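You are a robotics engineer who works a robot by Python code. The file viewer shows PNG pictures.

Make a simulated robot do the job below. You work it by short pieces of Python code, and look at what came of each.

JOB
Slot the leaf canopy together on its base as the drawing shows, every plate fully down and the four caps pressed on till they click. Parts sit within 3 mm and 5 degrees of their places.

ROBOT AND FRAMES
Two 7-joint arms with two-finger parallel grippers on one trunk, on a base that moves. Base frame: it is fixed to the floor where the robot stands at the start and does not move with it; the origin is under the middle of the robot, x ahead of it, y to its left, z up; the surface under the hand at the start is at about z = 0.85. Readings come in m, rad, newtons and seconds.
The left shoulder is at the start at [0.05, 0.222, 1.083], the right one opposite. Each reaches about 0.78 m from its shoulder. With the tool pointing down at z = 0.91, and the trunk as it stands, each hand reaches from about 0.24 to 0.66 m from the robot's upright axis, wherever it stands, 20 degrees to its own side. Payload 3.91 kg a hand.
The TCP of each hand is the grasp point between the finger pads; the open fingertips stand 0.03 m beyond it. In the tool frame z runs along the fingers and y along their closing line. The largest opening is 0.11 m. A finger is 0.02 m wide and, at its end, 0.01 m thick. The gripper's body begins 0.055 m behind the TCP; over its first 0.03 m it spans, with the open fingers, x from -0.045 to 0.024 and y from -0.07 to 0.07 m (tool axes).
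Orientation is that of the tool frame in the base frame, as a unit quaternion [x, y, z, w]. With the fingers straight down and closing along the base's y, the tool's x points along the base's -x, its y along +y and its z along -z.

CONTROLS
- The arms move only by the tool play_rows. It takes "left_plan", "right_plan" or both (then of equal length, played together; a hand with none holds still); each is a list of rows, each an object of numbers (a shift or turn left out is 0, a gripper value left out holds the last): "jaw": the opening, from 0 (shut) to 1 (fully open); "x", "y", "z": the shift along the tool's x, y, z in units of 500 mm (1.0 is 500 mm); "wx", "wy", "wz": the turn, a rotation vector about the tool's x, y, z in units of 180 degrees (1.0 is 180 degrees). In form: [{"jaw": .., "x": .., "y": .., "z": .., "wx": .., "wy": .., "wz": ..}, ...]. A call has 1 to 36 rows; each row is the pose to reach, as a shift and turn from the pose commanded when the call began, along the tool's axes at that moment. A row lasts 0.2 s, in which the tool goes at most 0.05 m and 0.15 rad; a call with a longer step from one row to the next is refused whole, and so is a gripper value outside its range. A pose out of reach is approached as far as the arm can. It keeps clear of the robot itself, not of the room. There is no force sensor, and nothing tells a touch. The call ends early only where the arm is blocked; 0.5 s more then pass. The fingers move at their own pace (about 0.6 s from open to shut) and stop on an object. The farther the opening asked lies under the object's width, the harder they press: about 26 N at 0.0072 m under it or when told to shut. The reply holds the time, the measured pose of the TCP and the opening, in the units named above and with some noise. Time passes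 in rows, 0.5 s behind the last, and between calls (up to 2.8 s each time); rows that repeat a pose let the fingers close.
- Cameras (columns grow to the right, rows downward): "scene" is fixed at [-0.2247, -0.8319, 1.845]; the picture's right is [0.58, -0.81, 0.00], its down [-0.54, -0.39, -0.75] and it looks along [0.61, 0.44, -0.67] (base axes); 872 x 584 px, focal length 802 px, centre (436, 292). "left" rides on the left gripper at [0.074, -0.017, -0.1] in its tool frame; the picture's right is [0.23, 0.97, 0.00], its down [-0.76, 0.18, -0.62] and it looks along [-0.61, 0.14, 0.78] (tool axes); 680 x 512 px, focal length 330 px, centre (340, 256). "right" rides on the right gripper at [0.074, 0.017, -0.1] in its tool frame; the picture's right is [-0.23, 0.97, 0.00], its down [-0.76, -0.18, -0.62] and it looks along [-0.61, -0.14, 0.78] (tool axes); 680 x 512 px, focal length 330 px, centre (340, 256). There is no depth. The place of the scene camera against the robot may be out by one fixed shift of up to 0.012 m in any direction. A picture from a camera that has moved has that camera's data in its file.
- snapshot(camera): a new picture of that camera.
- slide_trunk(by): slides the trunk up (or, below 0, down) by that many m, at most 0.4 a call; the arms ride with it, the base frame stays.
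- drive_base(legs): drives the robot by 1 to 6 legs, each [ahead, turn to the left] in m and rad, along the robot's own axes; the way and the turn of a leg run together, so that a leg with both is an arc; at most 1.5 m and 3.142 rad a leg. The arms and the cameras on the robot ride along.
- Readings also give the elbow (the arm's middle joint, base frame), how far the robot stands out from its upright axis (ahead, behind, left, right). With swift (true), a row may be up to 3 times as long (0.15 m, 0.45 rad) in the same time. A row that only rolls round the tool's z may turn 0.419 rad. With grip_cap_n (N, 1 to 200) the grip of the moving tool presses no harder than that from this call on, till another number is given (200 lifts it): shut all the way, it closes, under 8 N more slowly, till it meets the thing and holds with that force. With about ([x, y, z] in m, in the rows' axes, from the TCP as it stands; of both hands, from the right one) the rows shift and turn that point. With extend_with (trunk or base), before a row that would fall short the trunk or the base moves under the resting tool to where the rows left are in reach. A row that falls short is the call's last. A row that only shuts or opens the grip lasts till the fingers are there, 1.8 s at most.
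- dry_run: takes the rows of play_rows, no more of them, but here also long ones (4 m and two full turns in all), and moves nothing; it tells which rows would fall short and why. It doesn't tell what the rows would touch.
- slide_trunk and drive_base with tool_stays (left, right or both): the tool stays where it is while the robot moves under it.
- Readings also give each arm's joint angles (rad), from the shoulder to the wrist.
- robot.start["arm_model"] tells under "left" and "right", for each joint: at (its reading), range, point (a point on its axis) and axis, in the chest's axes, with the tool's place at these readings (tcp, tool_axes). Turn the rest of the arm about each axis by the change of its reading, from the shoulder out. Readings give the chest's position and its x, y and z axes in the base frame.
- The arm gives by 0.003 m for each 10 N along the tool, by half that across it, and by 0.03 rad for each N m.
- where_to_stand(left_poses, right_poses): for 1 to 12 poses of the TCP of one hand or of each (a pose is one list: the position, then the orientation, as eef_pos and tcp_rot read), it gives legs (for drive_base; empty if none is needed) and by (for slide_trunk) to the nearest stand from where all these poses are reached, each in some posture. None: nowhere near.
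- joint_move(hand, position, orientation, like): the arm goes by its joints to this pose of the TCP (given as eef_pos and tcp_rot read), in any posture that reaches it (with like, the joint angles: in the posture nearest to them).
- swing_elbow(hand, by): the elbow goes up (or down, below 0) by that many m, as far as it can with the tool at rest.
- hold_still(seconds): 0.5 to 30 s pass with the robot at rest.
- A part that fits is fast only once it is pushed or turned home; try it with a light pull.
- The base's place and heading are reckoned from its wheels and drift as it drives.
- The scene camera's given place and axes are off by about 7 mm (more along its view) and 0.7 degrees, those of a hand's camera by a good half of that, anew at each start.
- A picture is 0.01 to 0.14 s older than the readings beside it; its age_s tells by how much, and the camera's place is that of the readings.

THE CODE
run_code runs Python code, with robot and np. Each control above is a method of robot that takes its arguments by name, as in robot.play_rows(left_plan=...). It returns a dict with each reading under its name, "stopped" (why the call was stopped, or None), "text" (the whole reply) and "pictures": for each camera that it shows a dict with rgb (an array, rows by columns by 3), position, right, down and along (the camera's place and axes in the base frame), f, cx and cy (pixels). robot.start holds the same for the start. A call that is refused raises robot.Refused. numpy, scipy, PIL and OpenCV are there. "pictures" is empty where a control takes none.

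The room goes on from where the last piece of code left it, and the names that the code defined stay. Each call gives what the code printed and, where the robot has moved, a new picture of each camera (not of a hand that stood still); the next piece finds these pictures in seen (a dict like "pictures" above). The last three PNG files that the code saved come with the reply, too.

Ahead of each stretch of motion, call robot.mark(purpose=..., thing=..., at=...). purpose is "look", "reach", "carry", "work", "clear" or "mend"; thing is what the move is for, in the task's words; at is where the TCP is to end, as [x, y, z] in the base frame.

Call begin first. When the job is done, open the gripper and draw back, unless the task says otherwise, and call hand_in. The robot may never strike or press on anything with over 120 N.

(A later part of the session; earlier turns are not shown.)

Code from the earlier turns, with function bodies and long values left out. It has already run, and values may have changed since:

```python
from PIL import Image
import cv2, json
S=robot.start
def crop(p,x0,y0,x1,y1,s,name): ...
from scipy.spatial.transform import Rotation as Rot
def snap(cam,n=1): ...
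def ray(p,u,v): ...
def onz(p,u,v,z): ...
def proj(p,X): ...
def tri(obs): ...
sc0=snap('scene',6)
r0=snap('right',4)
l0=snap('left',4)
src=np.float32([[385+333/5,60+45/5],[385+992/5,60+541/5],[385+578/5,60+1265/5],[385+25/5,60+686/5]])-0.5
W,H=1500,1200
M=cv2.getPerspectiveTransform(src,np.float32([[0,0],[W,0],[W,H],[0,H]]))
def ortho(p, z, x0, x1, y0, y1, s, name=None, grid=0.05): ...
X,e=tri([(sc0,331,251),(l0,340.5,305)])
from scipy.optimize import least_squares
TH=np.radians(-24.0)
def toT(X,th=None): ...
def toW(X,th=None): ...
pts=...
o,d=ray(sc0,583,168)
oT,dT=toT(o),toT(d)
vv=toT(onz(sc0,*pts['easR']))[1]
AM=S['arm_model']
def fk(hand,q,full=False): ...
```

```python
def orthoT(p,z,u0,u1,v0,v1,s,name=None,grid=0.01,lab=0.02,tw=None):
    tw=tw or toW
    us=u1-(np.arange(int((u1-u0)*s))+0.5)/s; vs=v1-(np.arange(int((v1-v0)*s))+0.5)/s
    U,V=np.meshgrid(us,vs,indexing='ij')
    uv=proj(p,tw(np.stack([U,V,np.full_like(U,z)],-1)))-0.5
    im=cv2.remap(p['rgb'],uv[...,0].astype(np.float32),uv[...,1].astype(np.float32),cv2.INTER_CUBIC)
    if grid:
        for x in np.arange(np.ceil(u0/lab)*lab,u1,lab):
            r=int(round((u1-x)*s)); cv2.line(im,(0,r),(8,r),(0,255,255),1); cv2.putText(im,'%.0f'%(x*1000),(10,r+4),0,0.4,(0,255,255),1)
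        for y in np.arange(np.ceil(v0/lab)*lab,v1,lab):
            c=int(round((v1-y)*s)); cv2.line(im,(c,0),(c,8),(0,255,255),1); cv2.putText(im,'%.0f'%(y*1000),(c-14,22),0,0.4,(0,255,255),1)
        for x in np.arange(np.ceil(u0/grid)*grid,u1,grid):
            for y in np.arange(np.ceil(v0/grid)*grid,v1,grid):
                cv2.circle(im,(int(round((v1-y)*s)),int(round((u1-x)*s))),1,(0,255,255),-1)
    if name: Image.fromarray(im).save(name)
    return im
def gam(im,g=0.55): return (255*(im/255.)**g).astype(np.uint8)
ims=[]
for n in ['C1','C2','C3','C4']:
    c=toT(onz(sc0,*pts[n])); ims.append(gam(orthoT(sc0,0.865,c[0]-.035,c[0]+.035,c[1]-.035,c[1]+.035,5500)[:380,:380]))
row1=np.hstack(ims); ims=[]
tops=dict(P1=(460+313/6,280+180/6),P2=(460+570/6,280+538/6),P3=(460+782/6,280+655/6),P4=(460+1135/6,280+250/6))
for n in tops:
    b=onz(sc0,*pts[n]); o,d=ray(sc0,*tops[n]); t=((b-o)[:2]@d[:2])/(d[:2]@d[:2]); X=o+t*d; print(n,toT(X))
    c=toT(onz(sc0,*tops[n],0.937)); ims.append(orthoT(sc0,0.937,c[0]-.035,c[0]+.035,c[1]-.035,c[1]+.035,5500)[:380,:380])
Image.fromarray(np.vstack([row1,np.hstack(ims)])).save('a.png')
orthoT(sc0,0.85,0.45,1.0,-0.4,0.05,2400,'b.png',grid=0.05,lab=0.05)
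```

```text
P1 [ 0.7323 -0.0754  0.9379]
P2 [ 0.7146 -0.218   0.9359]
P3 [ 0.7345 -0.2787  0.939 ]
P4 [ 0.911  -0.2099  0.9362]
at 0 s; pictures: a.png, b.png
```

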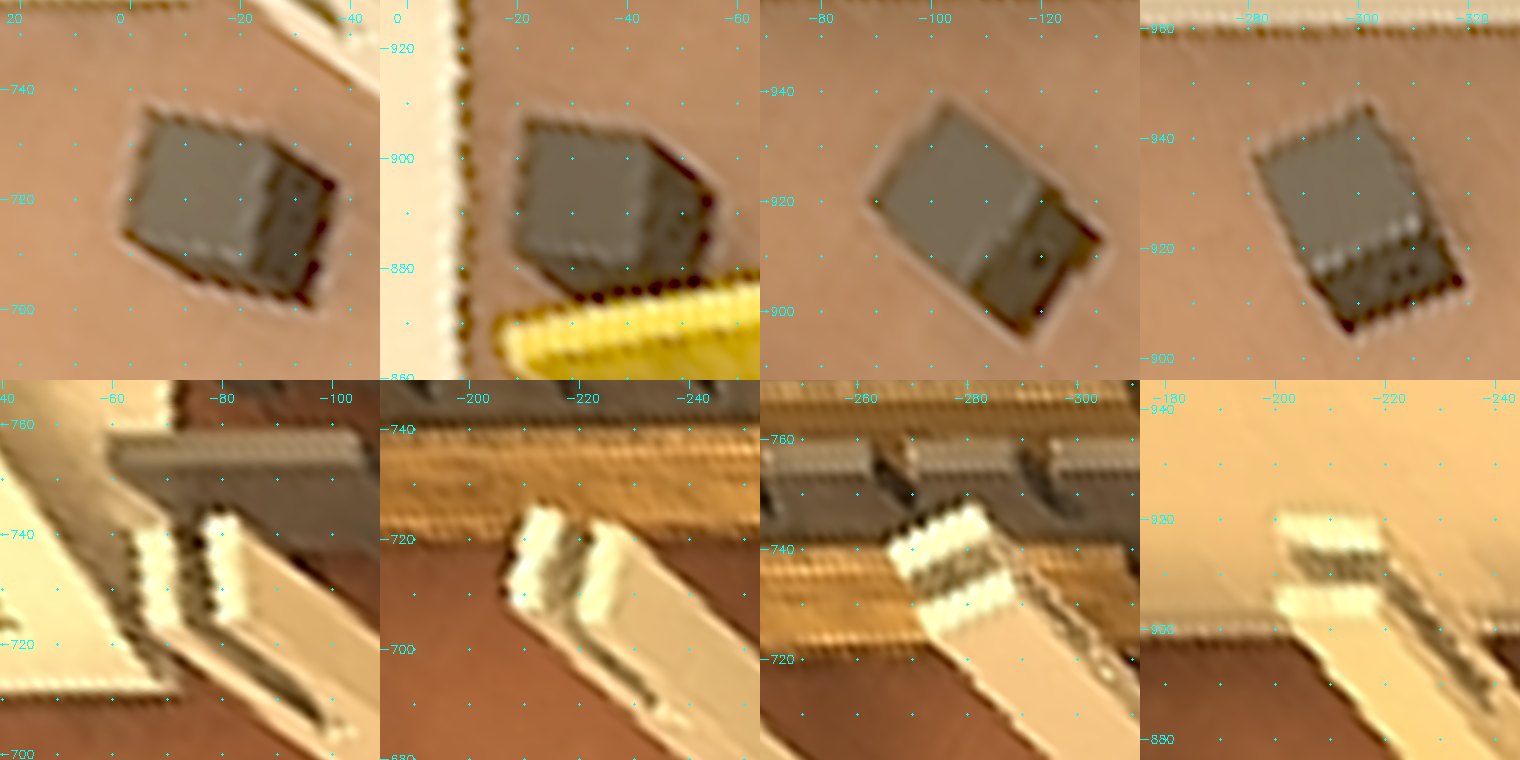

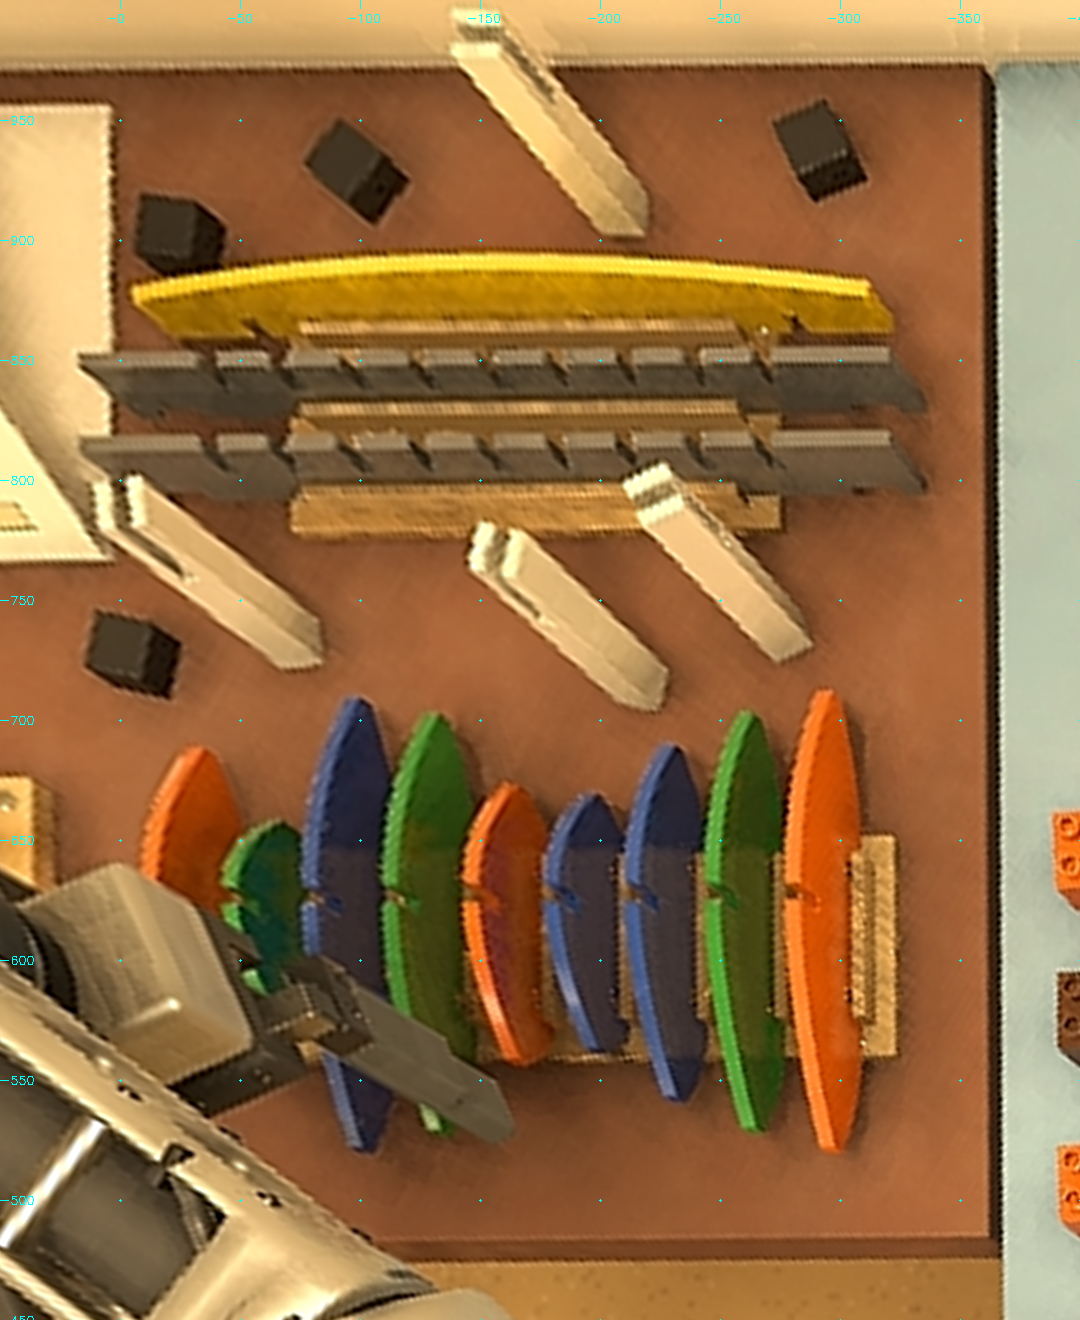

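```python
crop(sc0,130,0,440,170,4.5,'a.png')
crop(sc0,560,230,872,520,4,'b.png')
for i in range(4):
    r=robot.snapshot(camera='right');p=r['pictures']['right'];print(p['position'],p['right'],p['along'],p['age_s'])
print(r['text'])
print(S['right_tcp_rot'],S['right_eef_pos'])
im=np.hstack([np.array(crop(r0,130,190,250,330,6,'c.png')),np.array(crop(r0,440,140,560,280,6,'c.png'))])
Image.fromarray(gam(im,0.7)).save('c.png')
```

```text
[ 0.2348 -0.3673  1.175 ] [0.2251 0.9744 0.0002] [ 0.6074 -0.1401 -0.782 ] 0.036
[ 0.2348 -0.3673  1.175 ] [0.2251 0.9744 0.0002] [ 0.6074 -0.1401 -0.782 ] 0.036
[ 0.2348 -0.3673  1.175 ] [0.2251 0.9744 0.0002] [ 0.6074 -0.1401 -0.782 ] 0.036
[ 0.2348 -0.3673  1.175 ] [0.2251 0.9744 0.0002] [ 0.6074 -0.1401 -0.782 ] 0.036
taken
[-0.001, 1.0, 0.0, 0.0] [0.31, -0.3855, 1.0747]
at 0 s; pictures: a.png, b.png, c.png
```

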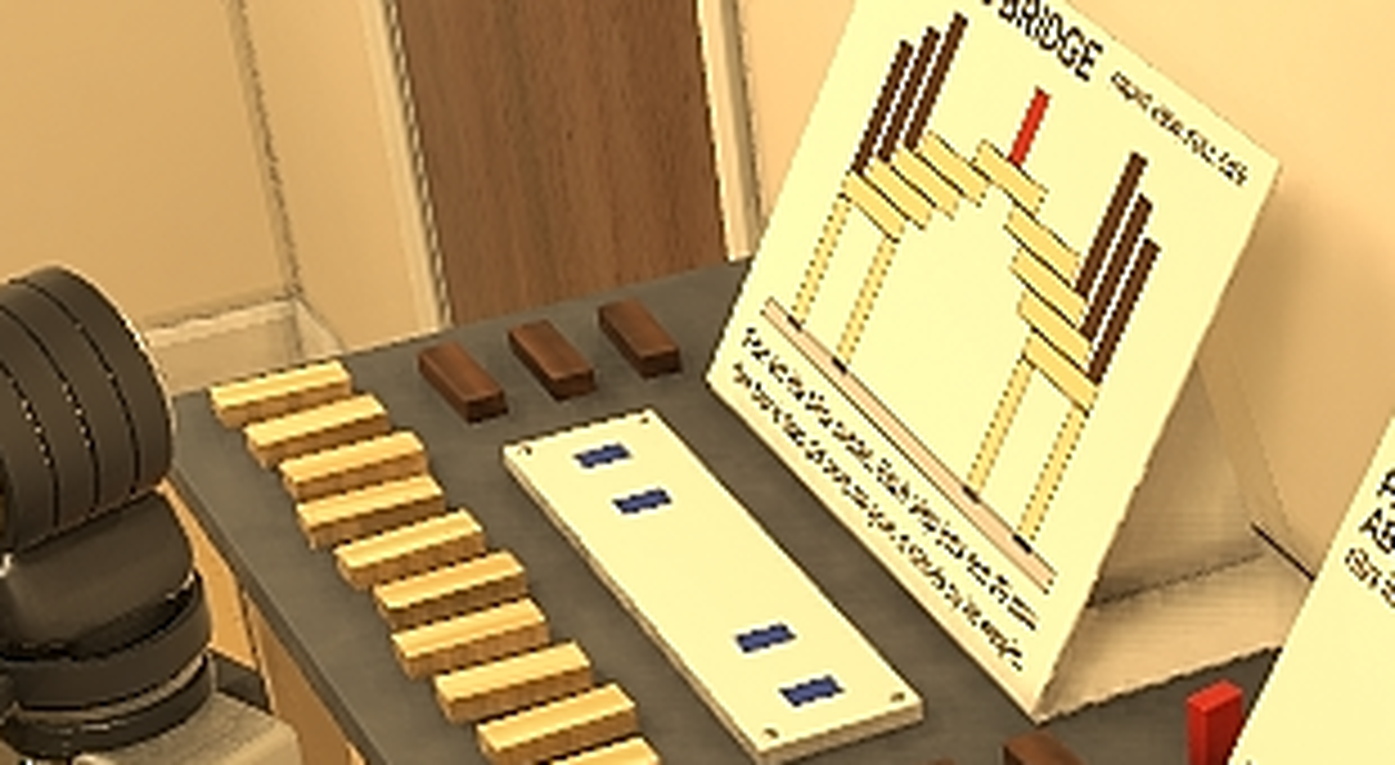

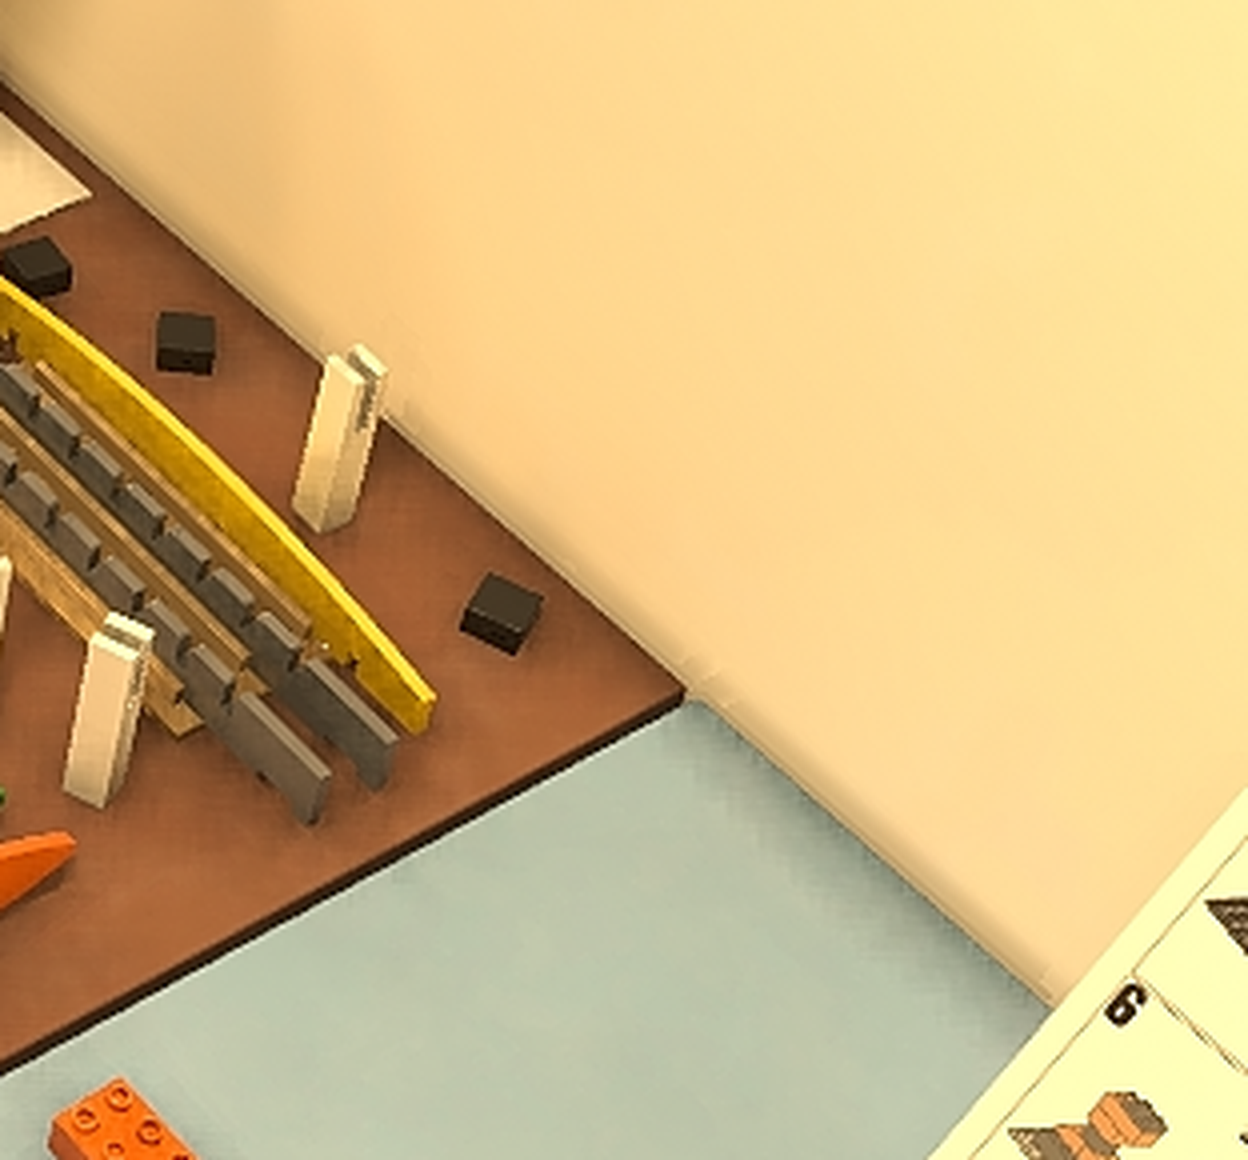

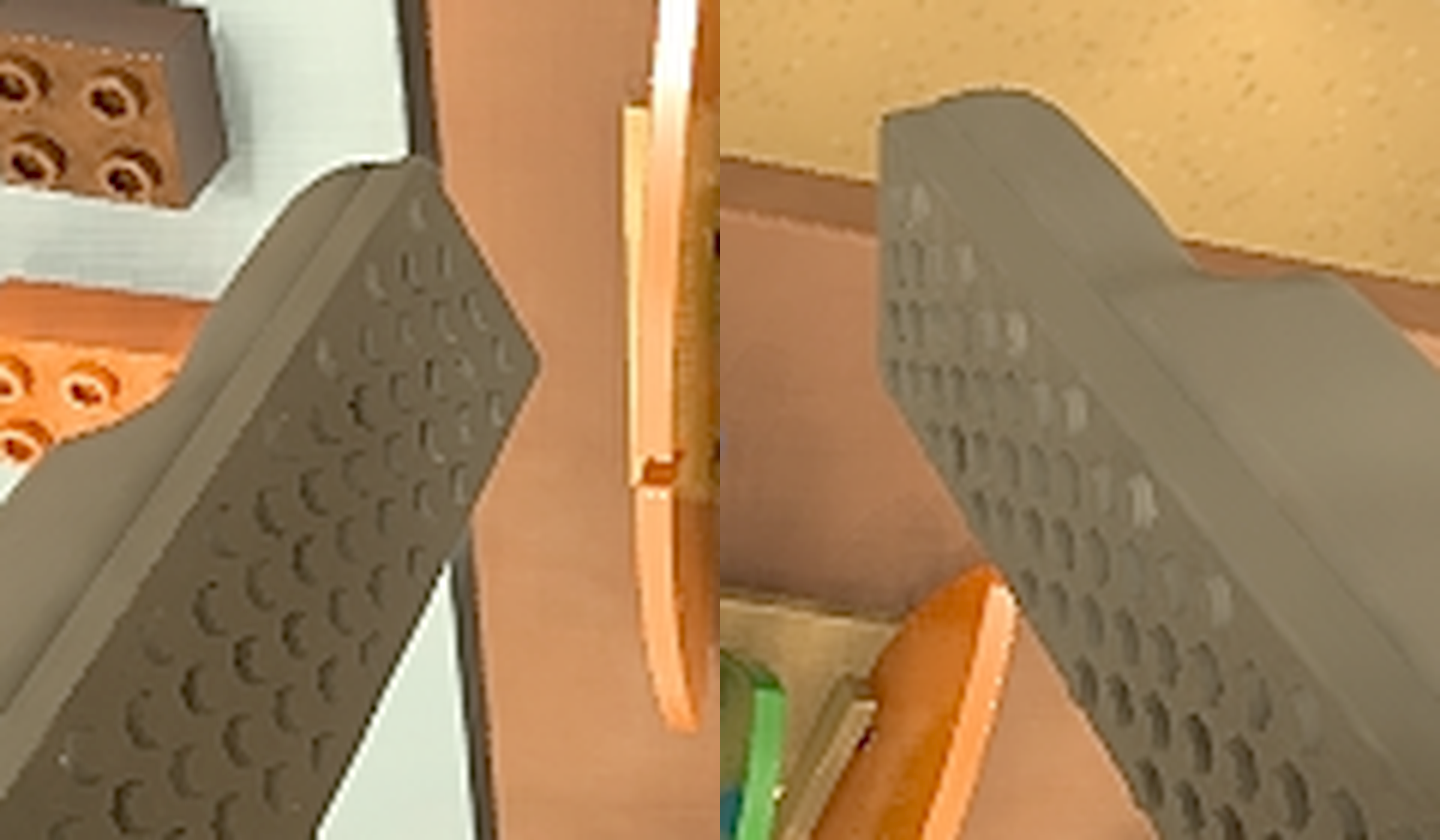

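```python
for z in (0.06,0.08,0.1,0.12): print('room corner',z,toT(onz(sc0,196.2,66.7,z)))
def camR(p): return np.array([p['right'],p['down'],p['along']]).T
Rt=Rot.from_quat(S['right_tcp_rot']).as_matrix(); Pt=np.array(S['right_eef_pos'])
print('cam in tool',Rt.T@(r0['position']-Pt),(Rt.T@camR(r0)).T)
Rl=Rot.from_quat(S['left_tcp_rot']).as_matrix(); Pl=np.array(S['left_eef_pos'])
print('cam in tool L',Rl.T@(l0['position']-Pl),(Rl.T@camR(l0)).T)
for X,uv in [((0.01,-.055,.03),(202,216.7)),((-0.01,-.055,.03),(220,250.5)),((0.01,.055,.03),(467,160)),((-0.01,.055,.03),(467,203))]:
    print(X,proj(r0,Pt+Rt@np.array(X)),uv)
def toolR(psi,tilt=0.0,roll=0.0):
    # table axes; psi = way the camera looks, tilt>0: fingers point forward (along psi)
    R0=np.array([[-1,0,0],[0,1,0],[0,0,-1.]])
    return Rot.from_euler('z',psi,degrees=True).as_matrix()@Rot.from_euler('y',-tilt,degrees=True).as_matrix()@Rot.from_euler('x',roll,degrees=True).as_matrix()@R0
def ik(hand,P,R,q0,w=0.02):
    lo,hi=np.array(AM[hand]['range']).T; mid=(lo+hi)/2
    def f(q):
        T,A=fk(hand,q); return np.r_[(T-P)*10,Rot.from_matrix(A@R.T).as_rotvec()*2,w*((q-mid)/(hi-lo)*2)**3]
    s=least_squares(f,np.clip(q0,lo+1e-3,hi-1e-3),bounds=(lo,hi),max_nfev=60)
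    T,A,js=fk(hand,s.x,True)
    return s.x,np.linalg.norm(T-P),np.linalg.norm(Rot.from_matrix(A@R.T).as_rotvec()),js[3],np.min(np.minimum(s.x-lo,hi-s.x))
poses=dict(P1=([.732,-.075,.95],7,0),P2=([.715,-.218,.95],-19,0),P3=([.735,-.279,.95],22,0),P4=([.911,-.21,.95],-2,0),
 sLF=([.588,.355,1.0],90,0),sLB=([.64,.355,1.0],90,0),sRF=([.588,.067,1.0],0,0),sRB=([.64,.067,1.0],0,0),
 B1=([.793,-.176,.9],90,0),Sp=([.858,-.178,.9],90,0),Bp=([.588,.211,.96],90,0),
 r1=([.603,-.31,.91],0,0),r9=([.603,-.04,.91],0,0),rL=([.614,.323,1.0],0,0),
 C1=([.721,-.011,.885],-13,0),C2=([.894,-.03,.885],85,20),C3=([.922,-.104,.885],-37,25),C4=([.93,-.295,.885],25,25))
def teststand(u,v,h,z):
    Rb=Rot.from_euler('z',h,degrees=True).as_matrix(); o=np.array([u,v,z])
    print('stand',u,v,h,z,'shoulder',o+Rb@np.array([.05,-.222,0]))
    for n,(P,psi,t) in poses.items():
        q,e,er,el,m=ik('right',Rb.T@(np.array(P)-o),Rb.T@toolR(psi,t),np.array(AM['right']['at']))
        print(' ',n,q.round(2),'err %.4f %.3f'%(e,er),'elbow',(o+Rb@el).round(2),'margin %.2f'%m)
teststand(0.25,0.08,18,1.083)
```

```text
room corner 0.06 [0.9645 2.893  0.06  ]
room corner 0.08 [0.9552 2.851  0.08  ]
room corner 0.1 [0.9459 2.8091 0.1   ]
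room corner 0.12 [0.9366 2.7671 0.12  ]
cam in tool [ 0.0752  0.0184 -0.1003] [[-0.227   0.9739 -0.0002]
 [-0.7615 -0.1776 -0.6234]
 [-0.6071 -0.1413  0.782 ]]
cam in tool L [ 0.0738 -0.0185 -0.1008] [[ 0.2283  0.9736  0.0036]
 [-0.7615  0.1809 -0.6225]
 [-0.6067  0.1393  0.7827]]
(0.01, -0.055, 0.03) [216.859 215.637] (202, 216.7)
(-0.01, -0.055, 0.03) [235.1147 249.2711] (220, 250.5)
(0.01, 0.055, 0.03) [462.1632 163.734 ] (467, 160)
(-0.01, 0.055, 0.03) [462.2623 205.1369] (467, 203)
stand 0.25 0.08 18 1.083 shoulder [ 0.3662 -0.1157  1.083 ]
  P1 [-0.69  2.21  0.63  1.9   1.98 -1.27  0.86] err 0.0000 0.000 elbow [ 0.56 -0.3   1.22] margin 0.36
  P2 [-0.05  1.94 -0.02  1.92  1.89 -1.38  0.97] err 0.0000 0.000 elbow [ 0.48 -0.37  1.19] margin 0.59
  P3 [ 0.05  1.92 -0.17  1.74  1.9  -1.4   0.04] err 0.0000 0.000 elbow [ 0.47 -0.38  1.18] margin 0.61
  P4 [-1.12  2.38  0.7   0.79  2.18 -1.44  0.19] err 0.0001 0.000 elbow [ 0.62 -0.24  1.17] margin 0.03
  sLF [-1.15  2.57  1.42  2.03  1.87 -0.92  0.18] err 0.1477 0.568 elbow [ 0.64 -0.18  1.19] margin 0.00
  sLB [-1.15  2.57  1.38  1.94  1.87 -0.93  0.08] err 0.1459 0.564 elbow [ 0.64 -0.18  1.19] margin 0.00
  sRF [-0.79  2.5   1.14  2.18  2.13 -1.31  1.64] err 0.0000 0.000 elbow [ 0.59 -0.21  1.25] margin 0.06
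  sRB [-0.83  2.5   1.09  2.02  2.1  -1.35  1.48] err 0.0000 0.000 elbow [ 0.6  -0.21  1.24] margin 0.07
  B1 [-0.74  2.12  0.43  1.63  1.97 -1.19 -0.96] err 0.0000 0.000 elbow [ 0.56 -0.32  1.19] margin 0.41
  Sp [-0.98  2.26  0.57  1.27  2.11 -1.22 -1.15] err 0.0000 0.000 elbow [ 0.6  -0.27  1.18] margin 0.17
  Bp [-1.15  2.57  1.37  2.09  1.87 -1.17  0.2 ] err 0.0594 0.262 elbow [ 0.64 -0.18  1.19] margin 0.00
  r1 [ 0.97  2.14 -1.16  2.18  1.77 -1.31  0.4 ] err 0.0000 0.000 elbow [ 0.34 -0.4   1.17] margin 0.33
  r9 [-0.66  2.2   0.62  2.4   1.82 -1.13  1.47] err 0.0000 0.000 elbow [ 0.56 -0.3   1.22] margin 0.11
  rL [-1.15  2.57  1.41  1.99  1.88 -1.    1.7 ] err 0.1242 0.503 elbow [ 0.64 -0.18  1.19] margin 0.00
  C1 [-0.95  2.37  0.73  1.91  1.9  -1.09  1.42] err 0.0000 0.000 elbow [ 0.61 -0.24  1.2 ] margin 0.19
  C2 [-1.15  2.53  0.57  1.08  2.64 -1.   -1.21] err 0.0001 0.000 elbow [ 0.64 -0.2   1.17] margin 0.00
  C3 [-1.15  2.5   0.7   1.27  1.64 -1.07  1.53] err 0.0000 0.000 elbow [ 0.64 -0.21  1.17] margin 0.00
  C4 [ 1.16  1.16 -0.99  0.98  1.49 -1.24 -0.38] err 0.0000 0.000 elbow [ 0.57 -0.33  1.04] margin 0.77
at 0 s; pictures: none, as the robot has not moved
```

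```python
poses.update(C2=([.894,-.04,.885],85,22),C3=([.913,-.116,.885],53,30),C4=([.916,-.301,.885],25,30),CpL=([.625,.355,1.0],0,30),CpR=([.575,.067,1.0],0,30),
  sLF0=([.588,.355,1.0],0,0))
def teststand(u,v,h,z,seed=[1.6,0.7,1.4,1.8,0.3,-1.5,0.3]):
    Rb=Rot.from_euler('z',h,degrees=True).as_matrix(); o=np.array([u,v,z])
    print('stand',u,v,h,z,'shoulder',o+Rb@np.array([.05,-.222,0]))
    for n,(P,psi,t) in poses.items():
        q,e,er,el,m=ik('right',Rb.T@(np.array(P)-o),Rb.T@toolR(psi,t),np.array(seed))
        print(' ',n,q.round(2),'err %.4f %.3f'%(e,er),'elbow',(o+Rb@el).round(2),'margin %.2f'%m)
teststand(0.25,0.08,18,1.083)
teststand(0.25,0.10,22,1.15)
```

```text
stand 0.25 0.08 18 1.083 shoulder [ 0.3662 -0.1157  1.083 ]
  P1 [ 1.84  1.13 -1.7   1.9   1.71 -1.63  0.96] err 0.0000 0.000 elbow [ 0.58 -0.32  1.12] margin 0.37
  P2 [ 2.1  -0.29  1.93  1.92 -2.01 -1.24 -0.82] err 0.0000 0.000 elbow [0.59 0.03 1.22] margin 0.11
  P3 [-0.11  1.55  0.31  1.74  1.59 -1.77  0.1 ] err 0.0000 0.000 elbow [ 0.48 -0.39  1.08] margin 0.23
  P4 [ 1.7   0.09  1.6   0.79 -1.69 -1.63 -0.54] err 0.0001 0.000 elbow [ 0.66 -0.07  1.12] margin 0.37
  sLF [ 2.4  -0.4   2.57  2.34 -1.48 -1.62  3.  ] err 0.3134 1.079 elbow [0.52 0.05 1.28] margin 0.00
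  sLB [ 2.24 -0.4   2.57  1.96 -1.39 -1.58  3.  ] err 0.2848 1.196 elbow [0.55 0.06 1.24] margin 0.00
  sRF [ 2.06  0.71 -1.69  2.18  1.99 -1.53  1.76] err 0.0000 0.000 elbow [ 0.62 -0.22  1.19] margin 0.33
  sRB [ 2.03  0.72 -1.72  2.02  1.94 -1.56  1.59] err 0.0000 0.000 elbow [ 0.63 -0.22  1.18] margin 0.44
  B1 [ 2.4   0.05  2.57  2.06 -1.54 -0.37  3.  ] err 0.0371 0.407 elbow [ 0.58 -0.08  1.29] margin 0.00
  Sp [ 2.31  0.07  2.57  1.88 -1.5  -0.39  3.  ] err 0.0433 0.499 elbow [ 0.6  -0.08  1.27] margin 0.00
  Bp [ 2.45 -0.4   2.57  2.51 -1.48 -1.41  3.  ] err 0.2022 0.831 elbow [0.51 0.04 1.29] margin 0.00
  r1 [ 1.98 -0.03  1.76  2.18 -1.83 -1.21 -1.74] err 0.0000 0.000 elbow [ 0.63 -0.04  1.2 ] margin 0.33
  r9 [ 1.73  1.17 -1.67  2.4   1.65 -1.56  1.54] err 0.0000 0.000 elbow [ 0.58 -0.33  1.1 ] margin 0.11
  rL [ 1.9  -0.17 -1.63  1.14  1.91 -1.6   1.61] err 0.0000 0.000 elbow [0.61 0.03 1.17] margin 0.24
  C1 [ 0.5  -0.4   0.27  1.98 -0.67 -2.01 -0.  ] err 0.0483 0.285 elbow [0.47 0.04 0.85] margin 0.00
  C2 [ 2.12 -0.09  2.57  1.8  -1.16 -0.87  3.  ] err 0.0558 0.618 elbow [ 0.61 -0.02  1.22] margin 0.00
  C3 [ 0.92  0.91 -0.58  1.26  1.31 -1.39 -0.52] err 0.0000 0.000 elbow [ 0.59 -0.28  0.98] margin 0.62
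  C4 [ 0.67  0.87  0.12  1.13  0.88 -1.54 -0.52] err 0.0001 0.000 elbow [ 0.56 -0.29  0.95] margin 0.47
  CpL [ 1.95 -0.32 -1.7   1.21  1.49 -1.6   1.81] err 0.0000 0.000 elbow [0.58 0.07 1.18] margin 0.08
  CpR [ 2.26  0.53 -1.77  2.47  1.65 -1.53  2.19] err 0.0000 0.000 elbow [ 0.61 -0.18  1.25] margin 0.04
  sLF0 [ 1.89 -0.3  -1.61  1.01  1.9  -1.62  1.63] err 0.0000 0.000 elbow [0.59 0.07 1.17] margin 0.10
stand 0.25 0.1 22 1.15 shoulder [ 0.3795 -0.0871  1.15  ]
  P1 [ 1.36  1.32 -1.36  1.99  1.52 -1.59  0.93] err 0.0000 0.000 elbow [ 0.57 -0.32  1.13] margin 0.41
  P2 [ 1.88 -0.15  1.88  1.96 -1.77 -1.23 -1.01] err 0.0000 0.000 elbow [0.63 0.04 1.23] margin 0.25
  P3 [-0.59  1.3   0.77  1.76  1.38 -1.77 -0.  ] err 0.0000 0.000 elbow [ 0.46 -0.37  1.09] margin 0.24
  P4 [ 1.58  0.17  1.64  0.89 -1.62 -1.52 -0.65] err 0.0000 0.000 elbow [ 0.67 -0.04  1.15] margin 0.48
  sLF [ 2.21 -0.4   2.57  2.27 -1.37 -1.57  3.  ] err 0.2725 1.010 elbow [0.56 0.1  1.3 ] margin 0.00
  sLB [ 2.12 -0.4   2.57  2.   -1.3  -1.5   3.  ] err 0.2469 1.087 elbow [0.57 0.1  1.28] margin 0.00
  sRF [ 1.88  0.88 -1.73  2.35  1.76 -1.49  1.83] err 0.0000 0.000 elbow [ 0.64 -0.22  1.21] margin 0.16
  sRB [ 1.85  0.91 -1.73  2.18  1.74 -1.52  1.64] err 0.0000 0.000 elbow [ 0.64 -0.22  1.2 ] margin 0.33
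  B1 [ 2.27  0.24  2.56  1.97 -1.57 -0.32  3.  ] err 0.0269 0.304 elbow [ 0.62 -0.08  1.32] margin 0.00
  Sp [ 2.18  0.25  2.57  1.8  -1.53 -0.34  3.  ] err 0.0346 0.406 elbow [ 0.64 -0.07  1.3 ] margin 0.00
  Bp [ 2.27 -0.4   2.57  2.49 -1.35 -1.35  3.  ] err 0.1722 0.717 elbow [0.55 0.1  1.32] margin 0.00
  r1 [ 1.81  0.19  1.86  2.13 -1.6  -1.16 -1.9 ] err 0.0000 0.000 elbow [ 0.67 -0.05  1.21] margin 0.39
  r9 [ 0.91  1.34 -1.1   2.46  1.34 -1.57  1.47] err 0.0001 0.000 elbow [ 0.55 -0.32  1.1 ] margin 0.05
  rL [ 1.77  0.02 -1.69  1.4   1.79 -1.5   1.75] err 0.0000 0.000 elbow [0.65 0.04 1.21] margin 0.42
  C1 [ 0.48 -0.4   0.5   1.97 -0.68 -2.01 -0.12] err 0.0259 0.130 elbow [0.47 0.07 0.91] margin 0.00
  C2 [ 2.    0.05  2.57  1.74 -1.17 -0.83  3.  ] err 0.0465 0.521 elbow [ 0.65 -0.01  1.26] margin 0.00
  C3 [ 0.56  0.81 -0.09  1.25  1.09 -1.44 -0.69] err 0.0001 0.000 elbow [ 0.58 -0.24  0.99] margin 0.57
  C4 [ 0.53  0.75  0.5   1.05  0.66 -1.51 -0.75] err 0.0001 0.000 elbow [ 0.57 -0.24  0.98] margin 0.49
  CpL [ 0.82 -0.4  -0.83  1.48 -0.15 -2.01  1.17] err 0.0238 0.125 elbow [0.52 0.11 0.98] margin 0.00
  CpR [ 2.13  0.53 -1.96  2.51  1.48 -1.51  2.33] err 0.0182 0.086 elbow [ 0.64 -0.13  1.28] margin 0.00
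  sLF0 [ 1.76 -0.11 -1.67  1.3   1.78 -1.51  1.78] err 0.0000 0.000 elbow [0.63 0.07 1.2 ] margin 0.29
at 0 s; pictures: none, as the robot has not moved
```

```python
sd=[1.8,0.7,-1.7,1.8,1.8,-1.6,0.5]
teststand(0.24,0.06,12,1.13,sd)
teststand(0.24,0.08,18,1.13,sd)
RW=Rot.from_euler('z',TH).as_matrix()
names=['P3','P4','sLB','sLF','Sp','r1','r9','C2','C3','C4','CpL','CpR']
L=[list(toW(poses[n][0]))+list(Rot.from_matrix(RW@toolR(*poses[n][1:])).as_quat()) for n in names]
r=robot.where_to_stand(right_poses=L); print(r['text'])
```

```text
stand 0.24 0.06 12 1.13 shoulder [ 0.3351 -0.1468  1.13  ]
  P1 [ 1.7   0.89 -1.7   1.76  1.64 -1.52  0.95] err 0.0000 0.000 elbow [ 0.58 -0.32  1.15] margin 0.49
  P2 [ 1.59  1.29 -1.57  1.84  1.58 -1.6   1.09] err 0.0000 0.000 elbow [ 0.49 -0.4   1.13] margin 0.41
  P3 [ 1.55  1.35 -1.51  1.68  1.57 -1.61  0.15] err 0.0000 0.000 elbow [ 0.48 -0.41  1.13] margin 0.40
  P4 [ 1.56  0.54 -1.46  0.46  1.47 -1.61  0.16] err 0.0000 0.000 elbow [ 0.62 -0.23  1.13] margin 0.40
  sLF [ 1.74 -0.4  -1.57  0.95  1.73 -1.54 -0.01] err 0.0149 0.071 elbow [0.56 0.04 1.17] margin 0.00
  sLB [ 1.72 -0.4  -1.57  0.79  1.7  -1.53 -0.17] err 0.0191 0.091 elbow [0.56 0.04 1.17] margin 0.00
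  sRF [ 1.92  0.51 -1.72  2.06  1.85 -1.45  1.72] err 0.0000 0.000 elbow [ 0.61 -0.22  1.22] margin 0.46
  sRB [ 1.88  0.51 -1.73  1.88  1.83 -1.49  1.54] err 0.0000 0.000 elbow [ 0.61 -0.22  1.21] margin 0.52
  B1 [ 1.49  0.99 -1.59  1.47  1.54 -1.48 -0.88] err 0.0000 0.000 elbow [ 0.56 -0.34  1.12] margin 0.52
  Sp [ 1.49  0.79 -1.56  1.06  1.54 -1.5  -1.09] err 0.0000 0.000 elbow [ 0.59 -0.29  1.11] margin 0.51
  Bp [ 1.75  0.03 -1.69  1.59  1.75 -1.45  0.18] err 0.0000 0.000 elbow [ 0.62 -0.07  1.18] margin 0.43
  r1 [ 0.52  1.9  -0.83  2.15  1.67 -1.17  0.55] err 0.0000 0.000 elbow [ 0.37 -0.43  1.21] margin 0.37
  r9 [ 1.6   0.92 -1.72  2.24  1.51 -1.46  1.54] err 0.0000 0.000 elbow [ 0.57 -0.33  1.13] margin 0.27
  rL [ 1.75 -0.4  -1.6   0.85  1.76 -1.6   1.46] err 0.0000 0.000 elbow [0.56 0.04 1.18] margin 0.00
  C1 [ 1.52  0.71 -1.68  1.72  1.51 -1.44  1.45] err 0.0000 0.000 elbow [ 0.61 -0.27  1.12] margin 0.57
  C2 [ 1.32  0.5  -1.23  0.77  1.6  -1.37 -1.08] err 0.0000 0.000 elbow [ 0.62 -0.22  1.07] margin 0.63
  C3 [ 1.17  0.76 -1.08  1.03  1.49 -1.14 -0.57] err 0.0000 0.000 elbow [ 0.58 -0.29  1.05] margin 0.86
  C4 [ 1.12  1.01 -1.06  0.96  1.5  -1.05 -0.39] err 0.0000 0.000 elbow [ 0.54 -0.35  1.06] margin 0.93
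  CpL [ 1.69 -0.4  -1.57  1.14  1.17 -1.59  1.73] err 0.0150 0.071 elbow [0.57 0.04 1.16] margin 0.00
  CpR [ 2.09  0.35 -1.84  2.36  1.43 -1.48  2.21] err 0.0000 0.000 elbow [ 0.6  -0.18  1.27] margin 0.16
  sLF0 [ 1.74 -0.4  -1.57  0.95  1.73 -1.54  1.56] err 0.0149 0.071 elbow [0.56 0.04 1.17] margin 0.00
stand 0.24 0.08 18 1.13 shoulder [ 0.3562 -0.1157  1.13  ]
  P1 [ 1.67  1.12 -1.66  1.88  1.61 -1.56  0.95] err 0.0000 0.000 elbow [ 0.58 -0.32  1.14] margin 0.45
  P2 [ 1.25  1.52 -1.21  1.9   1.57 -1.62  1.03] err 0.0000 0.000 elbow [ 0.48 -0.39  1.13] margin 0.39
  P3 [ 0.93  1.56 -0.9   1.72  1.57 -1.61  0.09] err 0.0000 0.000 elbow [ 0.47 -0.39  1.13] margin 0.40
  P4 [ 1.58  0.83 -1.54  0.71  1.55 -1.6   0.23] err 0.0000 0.000 elbow [ 0.62 -0.25  1.13] margin 0.41
  sLF [ 1.77 -0.28 -1.62  1.04  1.79 -1.57  0.06] err 0.0000 0.000 elbow [0.59 0.07 1.18] margin 0.12
  sLB [ 1.73 -0.31 -1.61  0.82  1.75 -1.61 -0.13] err 0.0000 0.000 elbow [0.58 0.07 1.17] margin 0.10
  sRF [ 1.93  0.72 -1.73  2.2   1.84 -1.48  1.76] err 0.0000 0.000 elbow [ 0.62 -0.22  1.21] margin 0.31
  sRB [ 1.9   0.73 -1.74  2.03  1.81 -1.51  1.59] err 0.0000 0.000 elbow [ 0.63 -0.22  1.2 ] margin 0.48
  B1 [ 1.42  1.22 -1.51  1.57  1.52 -1.49 -0.9 ] err 0.0000 0.000 elbow [ 0.55 -0.34  1.11] margin 0.51
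  Sp [ 1.46  1.02 -1.54  1.19  1.54 -1.5  -1.09] err 0.0000 0.000 elbow [ 0.59 -0.29  1.11] margin 0.51
  Bp [ 1.77  0.22 -1.72  1.77  1.74 -1.43  0.27] err 0.0000 0.000 elbow [ 0.65 -0.07  1.19] margin 0.57
  r1 [ 0.86  2.06 -1.23  2.14  1.68 -1.15  0.43] err 0.0000 0.000 elbow [ 0.35 -0.4   1.22] margin 0.37
  r9 [ 1.51  1.16 -1.63  2.36  1.47 -1.51  1.52] err 0.0000 0.000 elbow [ 0.57 -0.33  1.12] margin 0.15
  rL [ 1.78 -0.15 -1.65  1.16  1.81 -1.55  1.61] err 0.0000 0.000 elbow [0.61 0.03 1.19] margin 0.25
  C1 [ 1.48  0.94 -1.64  1.85  1.48 -1.45  1.46] err 0.0000 0.000 elbow [ 0.61 -0.27  1.11] margin 0.56
  C2 [ 1.27  0.76 -1.23  0.98  1.65 -1.35 -1.03] err 0.0000 0.000 elbow [ 0.63 -0.23  1.07] margin 0.66
  C3 [ 1.08  0.98 -1.04  1.16  1.56 -1.12 -0.57] err 0.0000 0.000 elbow [ 0.59 -0.29  1.06] margin 0.89
  C4 [ 0.97  1.2  -0.94  1.02  1.58 -1.03 -0.43] err 0.0000 0.000 elbow [ 0.54 -0.34  1.07] margin 0.98
  CpL [ 1.81 -0.31 -1.71  1.22  1.35 -1.59  1.84] err 0.0000 0.000 elbow [0.58 0.07 1.19] margin 0.09
  CpR [ 2.12  0.51 -1.87  2.5   1.44 -1.52  2.27] err 0.0000 0.000 elbow [ 0.62 -0.17  1.26] margin 0.02
  sLF0 [ 1.77 -0.28 -1.63  1.04  1.8  -1.57  1.63] err 0.0000 0.000 elbow [0.59 0.07 1.19] margin 0.12
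legs: [[0.3, 0.0], [0.0, 0.524]]
by: -0.2
at 0 s; pictures: scene
```

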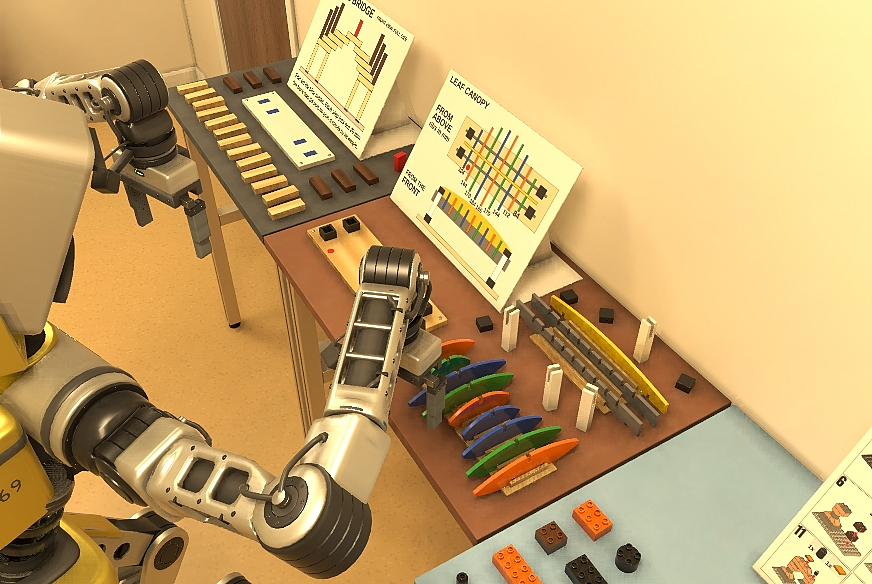

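```python
poses.update(CpR=([.625,.067,1.0],0,22))
teststand(0.228,0.102,24,1.21,sd)
teststand(0.236,0.085,20,1.21,sd)
Rb=Rot.from_euler('z',24,degrees=True).as_matrix(); o=np.array([0.228,0.102,1.21])
for P,psi,t in [([.614,.51,1.03],-90,45),([.60,.51,1.03],-85,40)]:
    q,e,er,el,m=ik('left',Rb.T@(np.array(P)-o),Rb.T@toolR(psi,t),np.array(AM['left']['at']));print(q.round(2),e,er,o+Rb@el,m)
```

```text
stand 0.228 0.102 24 1.21 shoulder [ 0.364  -0.0805  1.21  ]
  P1 [ 1.22  1.32 -1.4   1.89  1.43 -1.44  0.87] err 0.0000 0.000 elbow [ 0.56 -0.3   1.18] margin 0.57
  P2 [ 0.36  1.75 -0.74  1.86  1.63 -1.17  0.93] err 0.0000 0.000 elbow [ 0.48 -0.35  1.25] margin 0.66
  P3 [ 0.45  1.76 -0.86  1.65  1.72 -1.16 -0.03] err 0.0000 0.000 elbow [ 0.48 -0.35  1.25] margin 0.81
  P4 [ 1.33  0.97 -1.36  0.67  1.48 -1.47  0.14] err 0.0000 0.000 elbow [ 0.62 -0.22  1.17] margin 0.54
  sLF [ 1.6  -0.04 -1.68  1.3   1.63 -1.47  0.19] err 0.0000 0.000 elbow [0.62 0.07 1.22] margin 0.36
  sLB [ 1.58 -0.03 -1.66  1.13  1.62 -1.49  0.01] err 0.0000 0.000 elbow [0.62 0.07 1.21] margin 0.37
  sRF [ 1.63  0.96 -1.72  2.33  1.53 -1.48  1.78] err 0.0000 0.000 elbow [ 0.63 -0.22  1.22] margin 0.19
  sRB [ 1.62  0.97 -1.7   2.15  1.54 -1.48  1.6 ] err 0.0000 0.000 elbow [ 0.63 -0.22  1.22] margin 0.36
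  B1 [ 0.96  1.34 -1.23  1.5   1.45 -1.31 -1.  ] err 0.0000 0.000 elbow [ 0.55 -0.31  1.17] margin 0.69
  Sp [ 1.13  1.14 -1.32  1.12  1.47 -1.36 -1.18] err 0.0000 0.000 elbow [ 0.59 -0.27  1.15] margin 0.65
  Bp [ 1.56  0.43 -1.76  1.9   1.49 -1.39  0.33] err 0.0000 0.000 elbow [ 0.66 -0.06  1.2 ] margin 0.61
  r1 [ 0.62  2.06 -1.44  2.    1.69 -0.74  0.34] err 0.0000 0.000 elbow [ 0.41 -0.36  1.31] margin 0.51
  r9 [ 0.9   1.36 -1.32  2.34  1.19 -1.38  1.42] err 0.0000 0.000 elbow [ 0.54 -0.32  1.16] margin 0.18
  rL [ 1.62  0.08 -1.7   1.39  1.64 -1.46  1.72] err 0.0000 0.000 elbow [0.64 0.04 1.22] margin 0.48
  C1 [ 1.1   1.11 -1.44  1.83  1.29 -1.35  1.39] err 0.0000 0.000 elbow [ 0.59 -0.26  1.14] margin 0.66
  C2 [ 1.01  0.85 -1.03  0.89  1.59 -1.27 -1.18] err 0.0000 0.000 elbow [ 0.62 -0.2   1.11] margin 0.74
  C3 [ 0.84  1.06 -0.96  1.03  1.67 -0.96 -0.76] err 0.0000 0.000 elbow [ 0.58 -0.26  1.11] margin 1.00
  C4 [ 0.71  1.21 -0.85  0.78  1.79 -0.87 -0.7 ] err 0.0000 0.000 elbow [ 0.56 -0.29  1.13] margin 0.74
  CpL [ 1.62 -0.1  -1.78  1.43  1.17 -1.57  1.99] err 0.0000 0.000 elbow [0.61 0.08 1.22] margin 0.30
  CpR [ 1.64  0.92 -1.79  2.42  1.11 -1.57  1.95] err 0.0000 0.000 elbow [ 0.63 -0.21  1.22] margin 0.09
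  sLF0 [ 1.6  -0.04 -1.68  1.3   1.63 -1.47  1.76] err 0.0000 0.000 elbow [0.62 0.07 1.22] margin 0.36
stand 0.236 0.085 20 1.21 shoulder [ 0.3589 -0.1065  1.21  ]
  P1 [ 1.34  1.17 -1.52  1.87  1.44 -1.44  0.93] err 0.0000 0.000 elbow [ 0.57 -0.31  1.18] margin 0.57
  P2 [ 0.65  1.55 -0.87  1.87  1.49 -1.36  1.  ] err 0.0000 0.000 elbow [ 0.48 -0.38  1.2 ] margin 0.64
  P3 [ 0.16  1.62 -0.44  1.69  1.59 -1.29  0.06] err 0.0000 0.000 elbow [ 0.48 -0.38  1.22] margin 0.72
  P4 [ 1.36  0.86 -1.39  0.67  1.47 -1.48  0.19] err 0.0000 0.000 elbow [ 0.62 -0.24  1.17] margin 0.53
  sLF [ 1.58 -0.21 -1.65  1.13  1.61 -1.5   0.12] err 0.0000 0.000 elbow [0.6  0.07 1.21] margin 0.19
  sLB [ 1.55 -0.22 -1.62  0.94  1.59 -1.52 -0.07] err 0.0000 0.000 elbow [0.6  0.07 1.2 ] margin 0.19
  sRF [ 1.66  0.79 -1.75  2.25  1.55 -1.44  1.81] err 0.0000 0.000 elbow [ 0.64 -0.22  1.23] margin 0.26
  sRB [ 1.65  0.8  -1.73  2.08  1.57 -1.46  1.62] err 0.0000 0.000 elbow [ 0.63 -0.22  1.22] margin 0.43
  B1 [ 1.09  1.22 -1.34  1.5   1.42 -1.34 -0.94] err 0.0000 0.000 elbow [ 0.56 -0.33  1.16] margin 0.67
  Sp [ 1.2   1.02 -1.38  1.11  1.45 -1.37 -1.13] err 0.0000 0.000 elbow [ 0.59 -0.28  1.15] margin 0.64
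  Bp [ 1.56  0.28 -1.75  1.8   1.51 -1.39  0.31] err 0.0000 0.000 elbow [ 0.65 -0.07  1.2 ] margin 0.61
  r1 [ 0.57  1.98 -1.3   2.06  1.59 -0.81  0.47] err 0.0000 0.000 elbow [ 0.41 -0.39  1.3 ] margin 0.45
  r9 [ 1.09  1.19 -1.49  2.3   1.19 -1.42  1.48] err 0.0000 0.000 elbow [ 0.56 -0.32  1.15] margin 0.21
  rL [ 1.59 -0.08 -1.67  1.24  1.63 -1.48  1.67] err 0.0000 0.000 elbow [0.62 0.04 1.21] margin 0.32
  C1 [ 1.18  0.96 -1.52  1.79  1.29 -1.36  1.43] err 0.0000 0.000 elbow [ 0.6  -0.27  1.14] margin 0.65
  C2 [ 1.08  0.73 -1.11  0.86  1.58 -1.25 -1.15] err 0.0000 0.000 elbow [ 0.62 -0.21  1.11] margin 0.75
  C3 [ 0.88  0.94 -0.93  1.03  1.54 -1.   -0.7 ] err 0.0000 0.000 elbow [ 0.58 -0.27  1.1 ] margin 1.00
  C4 [ 0.77  1.12 -0.85  0.85  1.63 -0.89 -0.59] err 0.0000 0.000 elbow [ 0.55 -0.32  1.12] margin 0.82
  CpL [ 1.57 -0.25 -1.73  1.27  1.12 -1.59  1.9 ] err 0.0000 0.000 elbow [0.59 0.08 1.21] margin 0.15
  CpR [ 1.69  0.74 -1.83  2.35  1.15 -1.53  1.99] err 0.0000 0.000 elbow [ 0.64 -0.2   1.23] margin 0.17
  sLF0 [ 1.58 -0.21 -1.65  1.13  1.61 -1.5   1.69] err 0.0000 0.000 elbow [0.6  0.07 1.21] margin 0.19
[ 1.44  0.25 -2.57  0.03 -2.86 -2.01 -2.1 ] 0.030082298421685937 0.21195863994753236 [0.419  0.5001 1.1562] 4.440892098500626e-16
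[ 1.44  0.27 -2.57  0.03 -2.86 -2.01 -2.05] 0.0431443517937264 0.30131987349060974 [0.4155 0.5047 1.1561] 4.440892098500626e-16
at 0 s; pictures: none, as the robot has not moved
```

```python
LOG=[]
def rd(r):
    d={k:v for k,v in r.items() if k not in('pictures','text')}
    LOG.append(d); return d
def show(r,h='right'):
    print('t',r.get('clock'),'stopped',r['stopped'],h,'posT',toT(np.array(r[h+'_eef_pos'])),'gap',r[h+'_finger_gap'],'q',r[h+'_joint angles'],'elbowT',toT(np.array(r[h+'_elbow'])).round(3))
robot.mark(purpose='reach',thing='posts',at=[0.56,-0.385,1.195])
r=robot.slide_trunk(by=0.12); rd(r); print(r['text'])
r=robot.drive_base(legs=[[0.25,0.0]]); rd(r); print(r['text'])
last=r
```

```text
clock: 2.0
left_eef_pos: [0.2778, -0.0283, 1.3223]
left_tcp_rot: [-0.001, 1.0, 0.0, 0.0]
left_finger_gap: 0.1099
left_joint angles: [2.234, 0.101, -1.225, 1.482, -0.892, 1.957, -1.501]
left_elbow: [0.2803, 0.2361, 1.3896]
right_eef_pos: [0.3096, -0.3863, 1.1937]
right_tcp_rot: [-0.001, 1.0, 0.0, 0.0]
right_finger_gap: 0.1103
right_joint angles: [0.155, 1.953, 0.236, 1.974, 2.084, -1.763, 0.468]
right_elbow: [0.05, -0.4984, 1.3189]
trunk travel left (down, up): [-0.445, 0.037]
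robot x, y, heading: [0.001, 0.0027, -0.001]
stands out: [0.356, 0.293, 0.297, 0.567]
chest position: [-0.0004, -0.0008, 1.2031]
chest axes: [[1.0, 0.0, -0.0001], [0.0, 1.0, 0.0], [0.0001, 0.0, 1.0]]
clock: 3.7
left_eef_pos: [0.535, -0.0336, 1.3222]
left_tcp_rot: [0.003, 1.0, 0.0, -0.002]
left_finger_gap: 0.1099
left_joint angles: [2.236, 0.101, -1.225, 1.478, -0.89, 1.958, -1.503]
left_elbow: [0.5372, 0.2306, 1.3939]
right_eef_pos: [0.5625, -0.3896, 1.1944]
right_tcp_rot: [0.004, 1.0, 0.0, -0.001]
right_finger_gap: 0.1103
right_joint angles: [0.152, 1.955, 0.237, 1.97, 2.086, -1.763, 0.466]
right_elbow: [0.3032, -0.4956, 1.3219]
trunk travel left (down, up): [-0.445, 0.037]
robot x, y, heading: [0.2547, -0.0052, -0.005]
stands out: [0.358, 0.293, 0.297, 0.567]
chest position: [0.2565, -0.0014, 1.2029]
chest axes: [[1.0, -0.0086, -0.0021], [0.0086, 1.0, 0.0], [0.0021, 0.0, 1.0]]
at 4 s; pictures: scene, right, left
```

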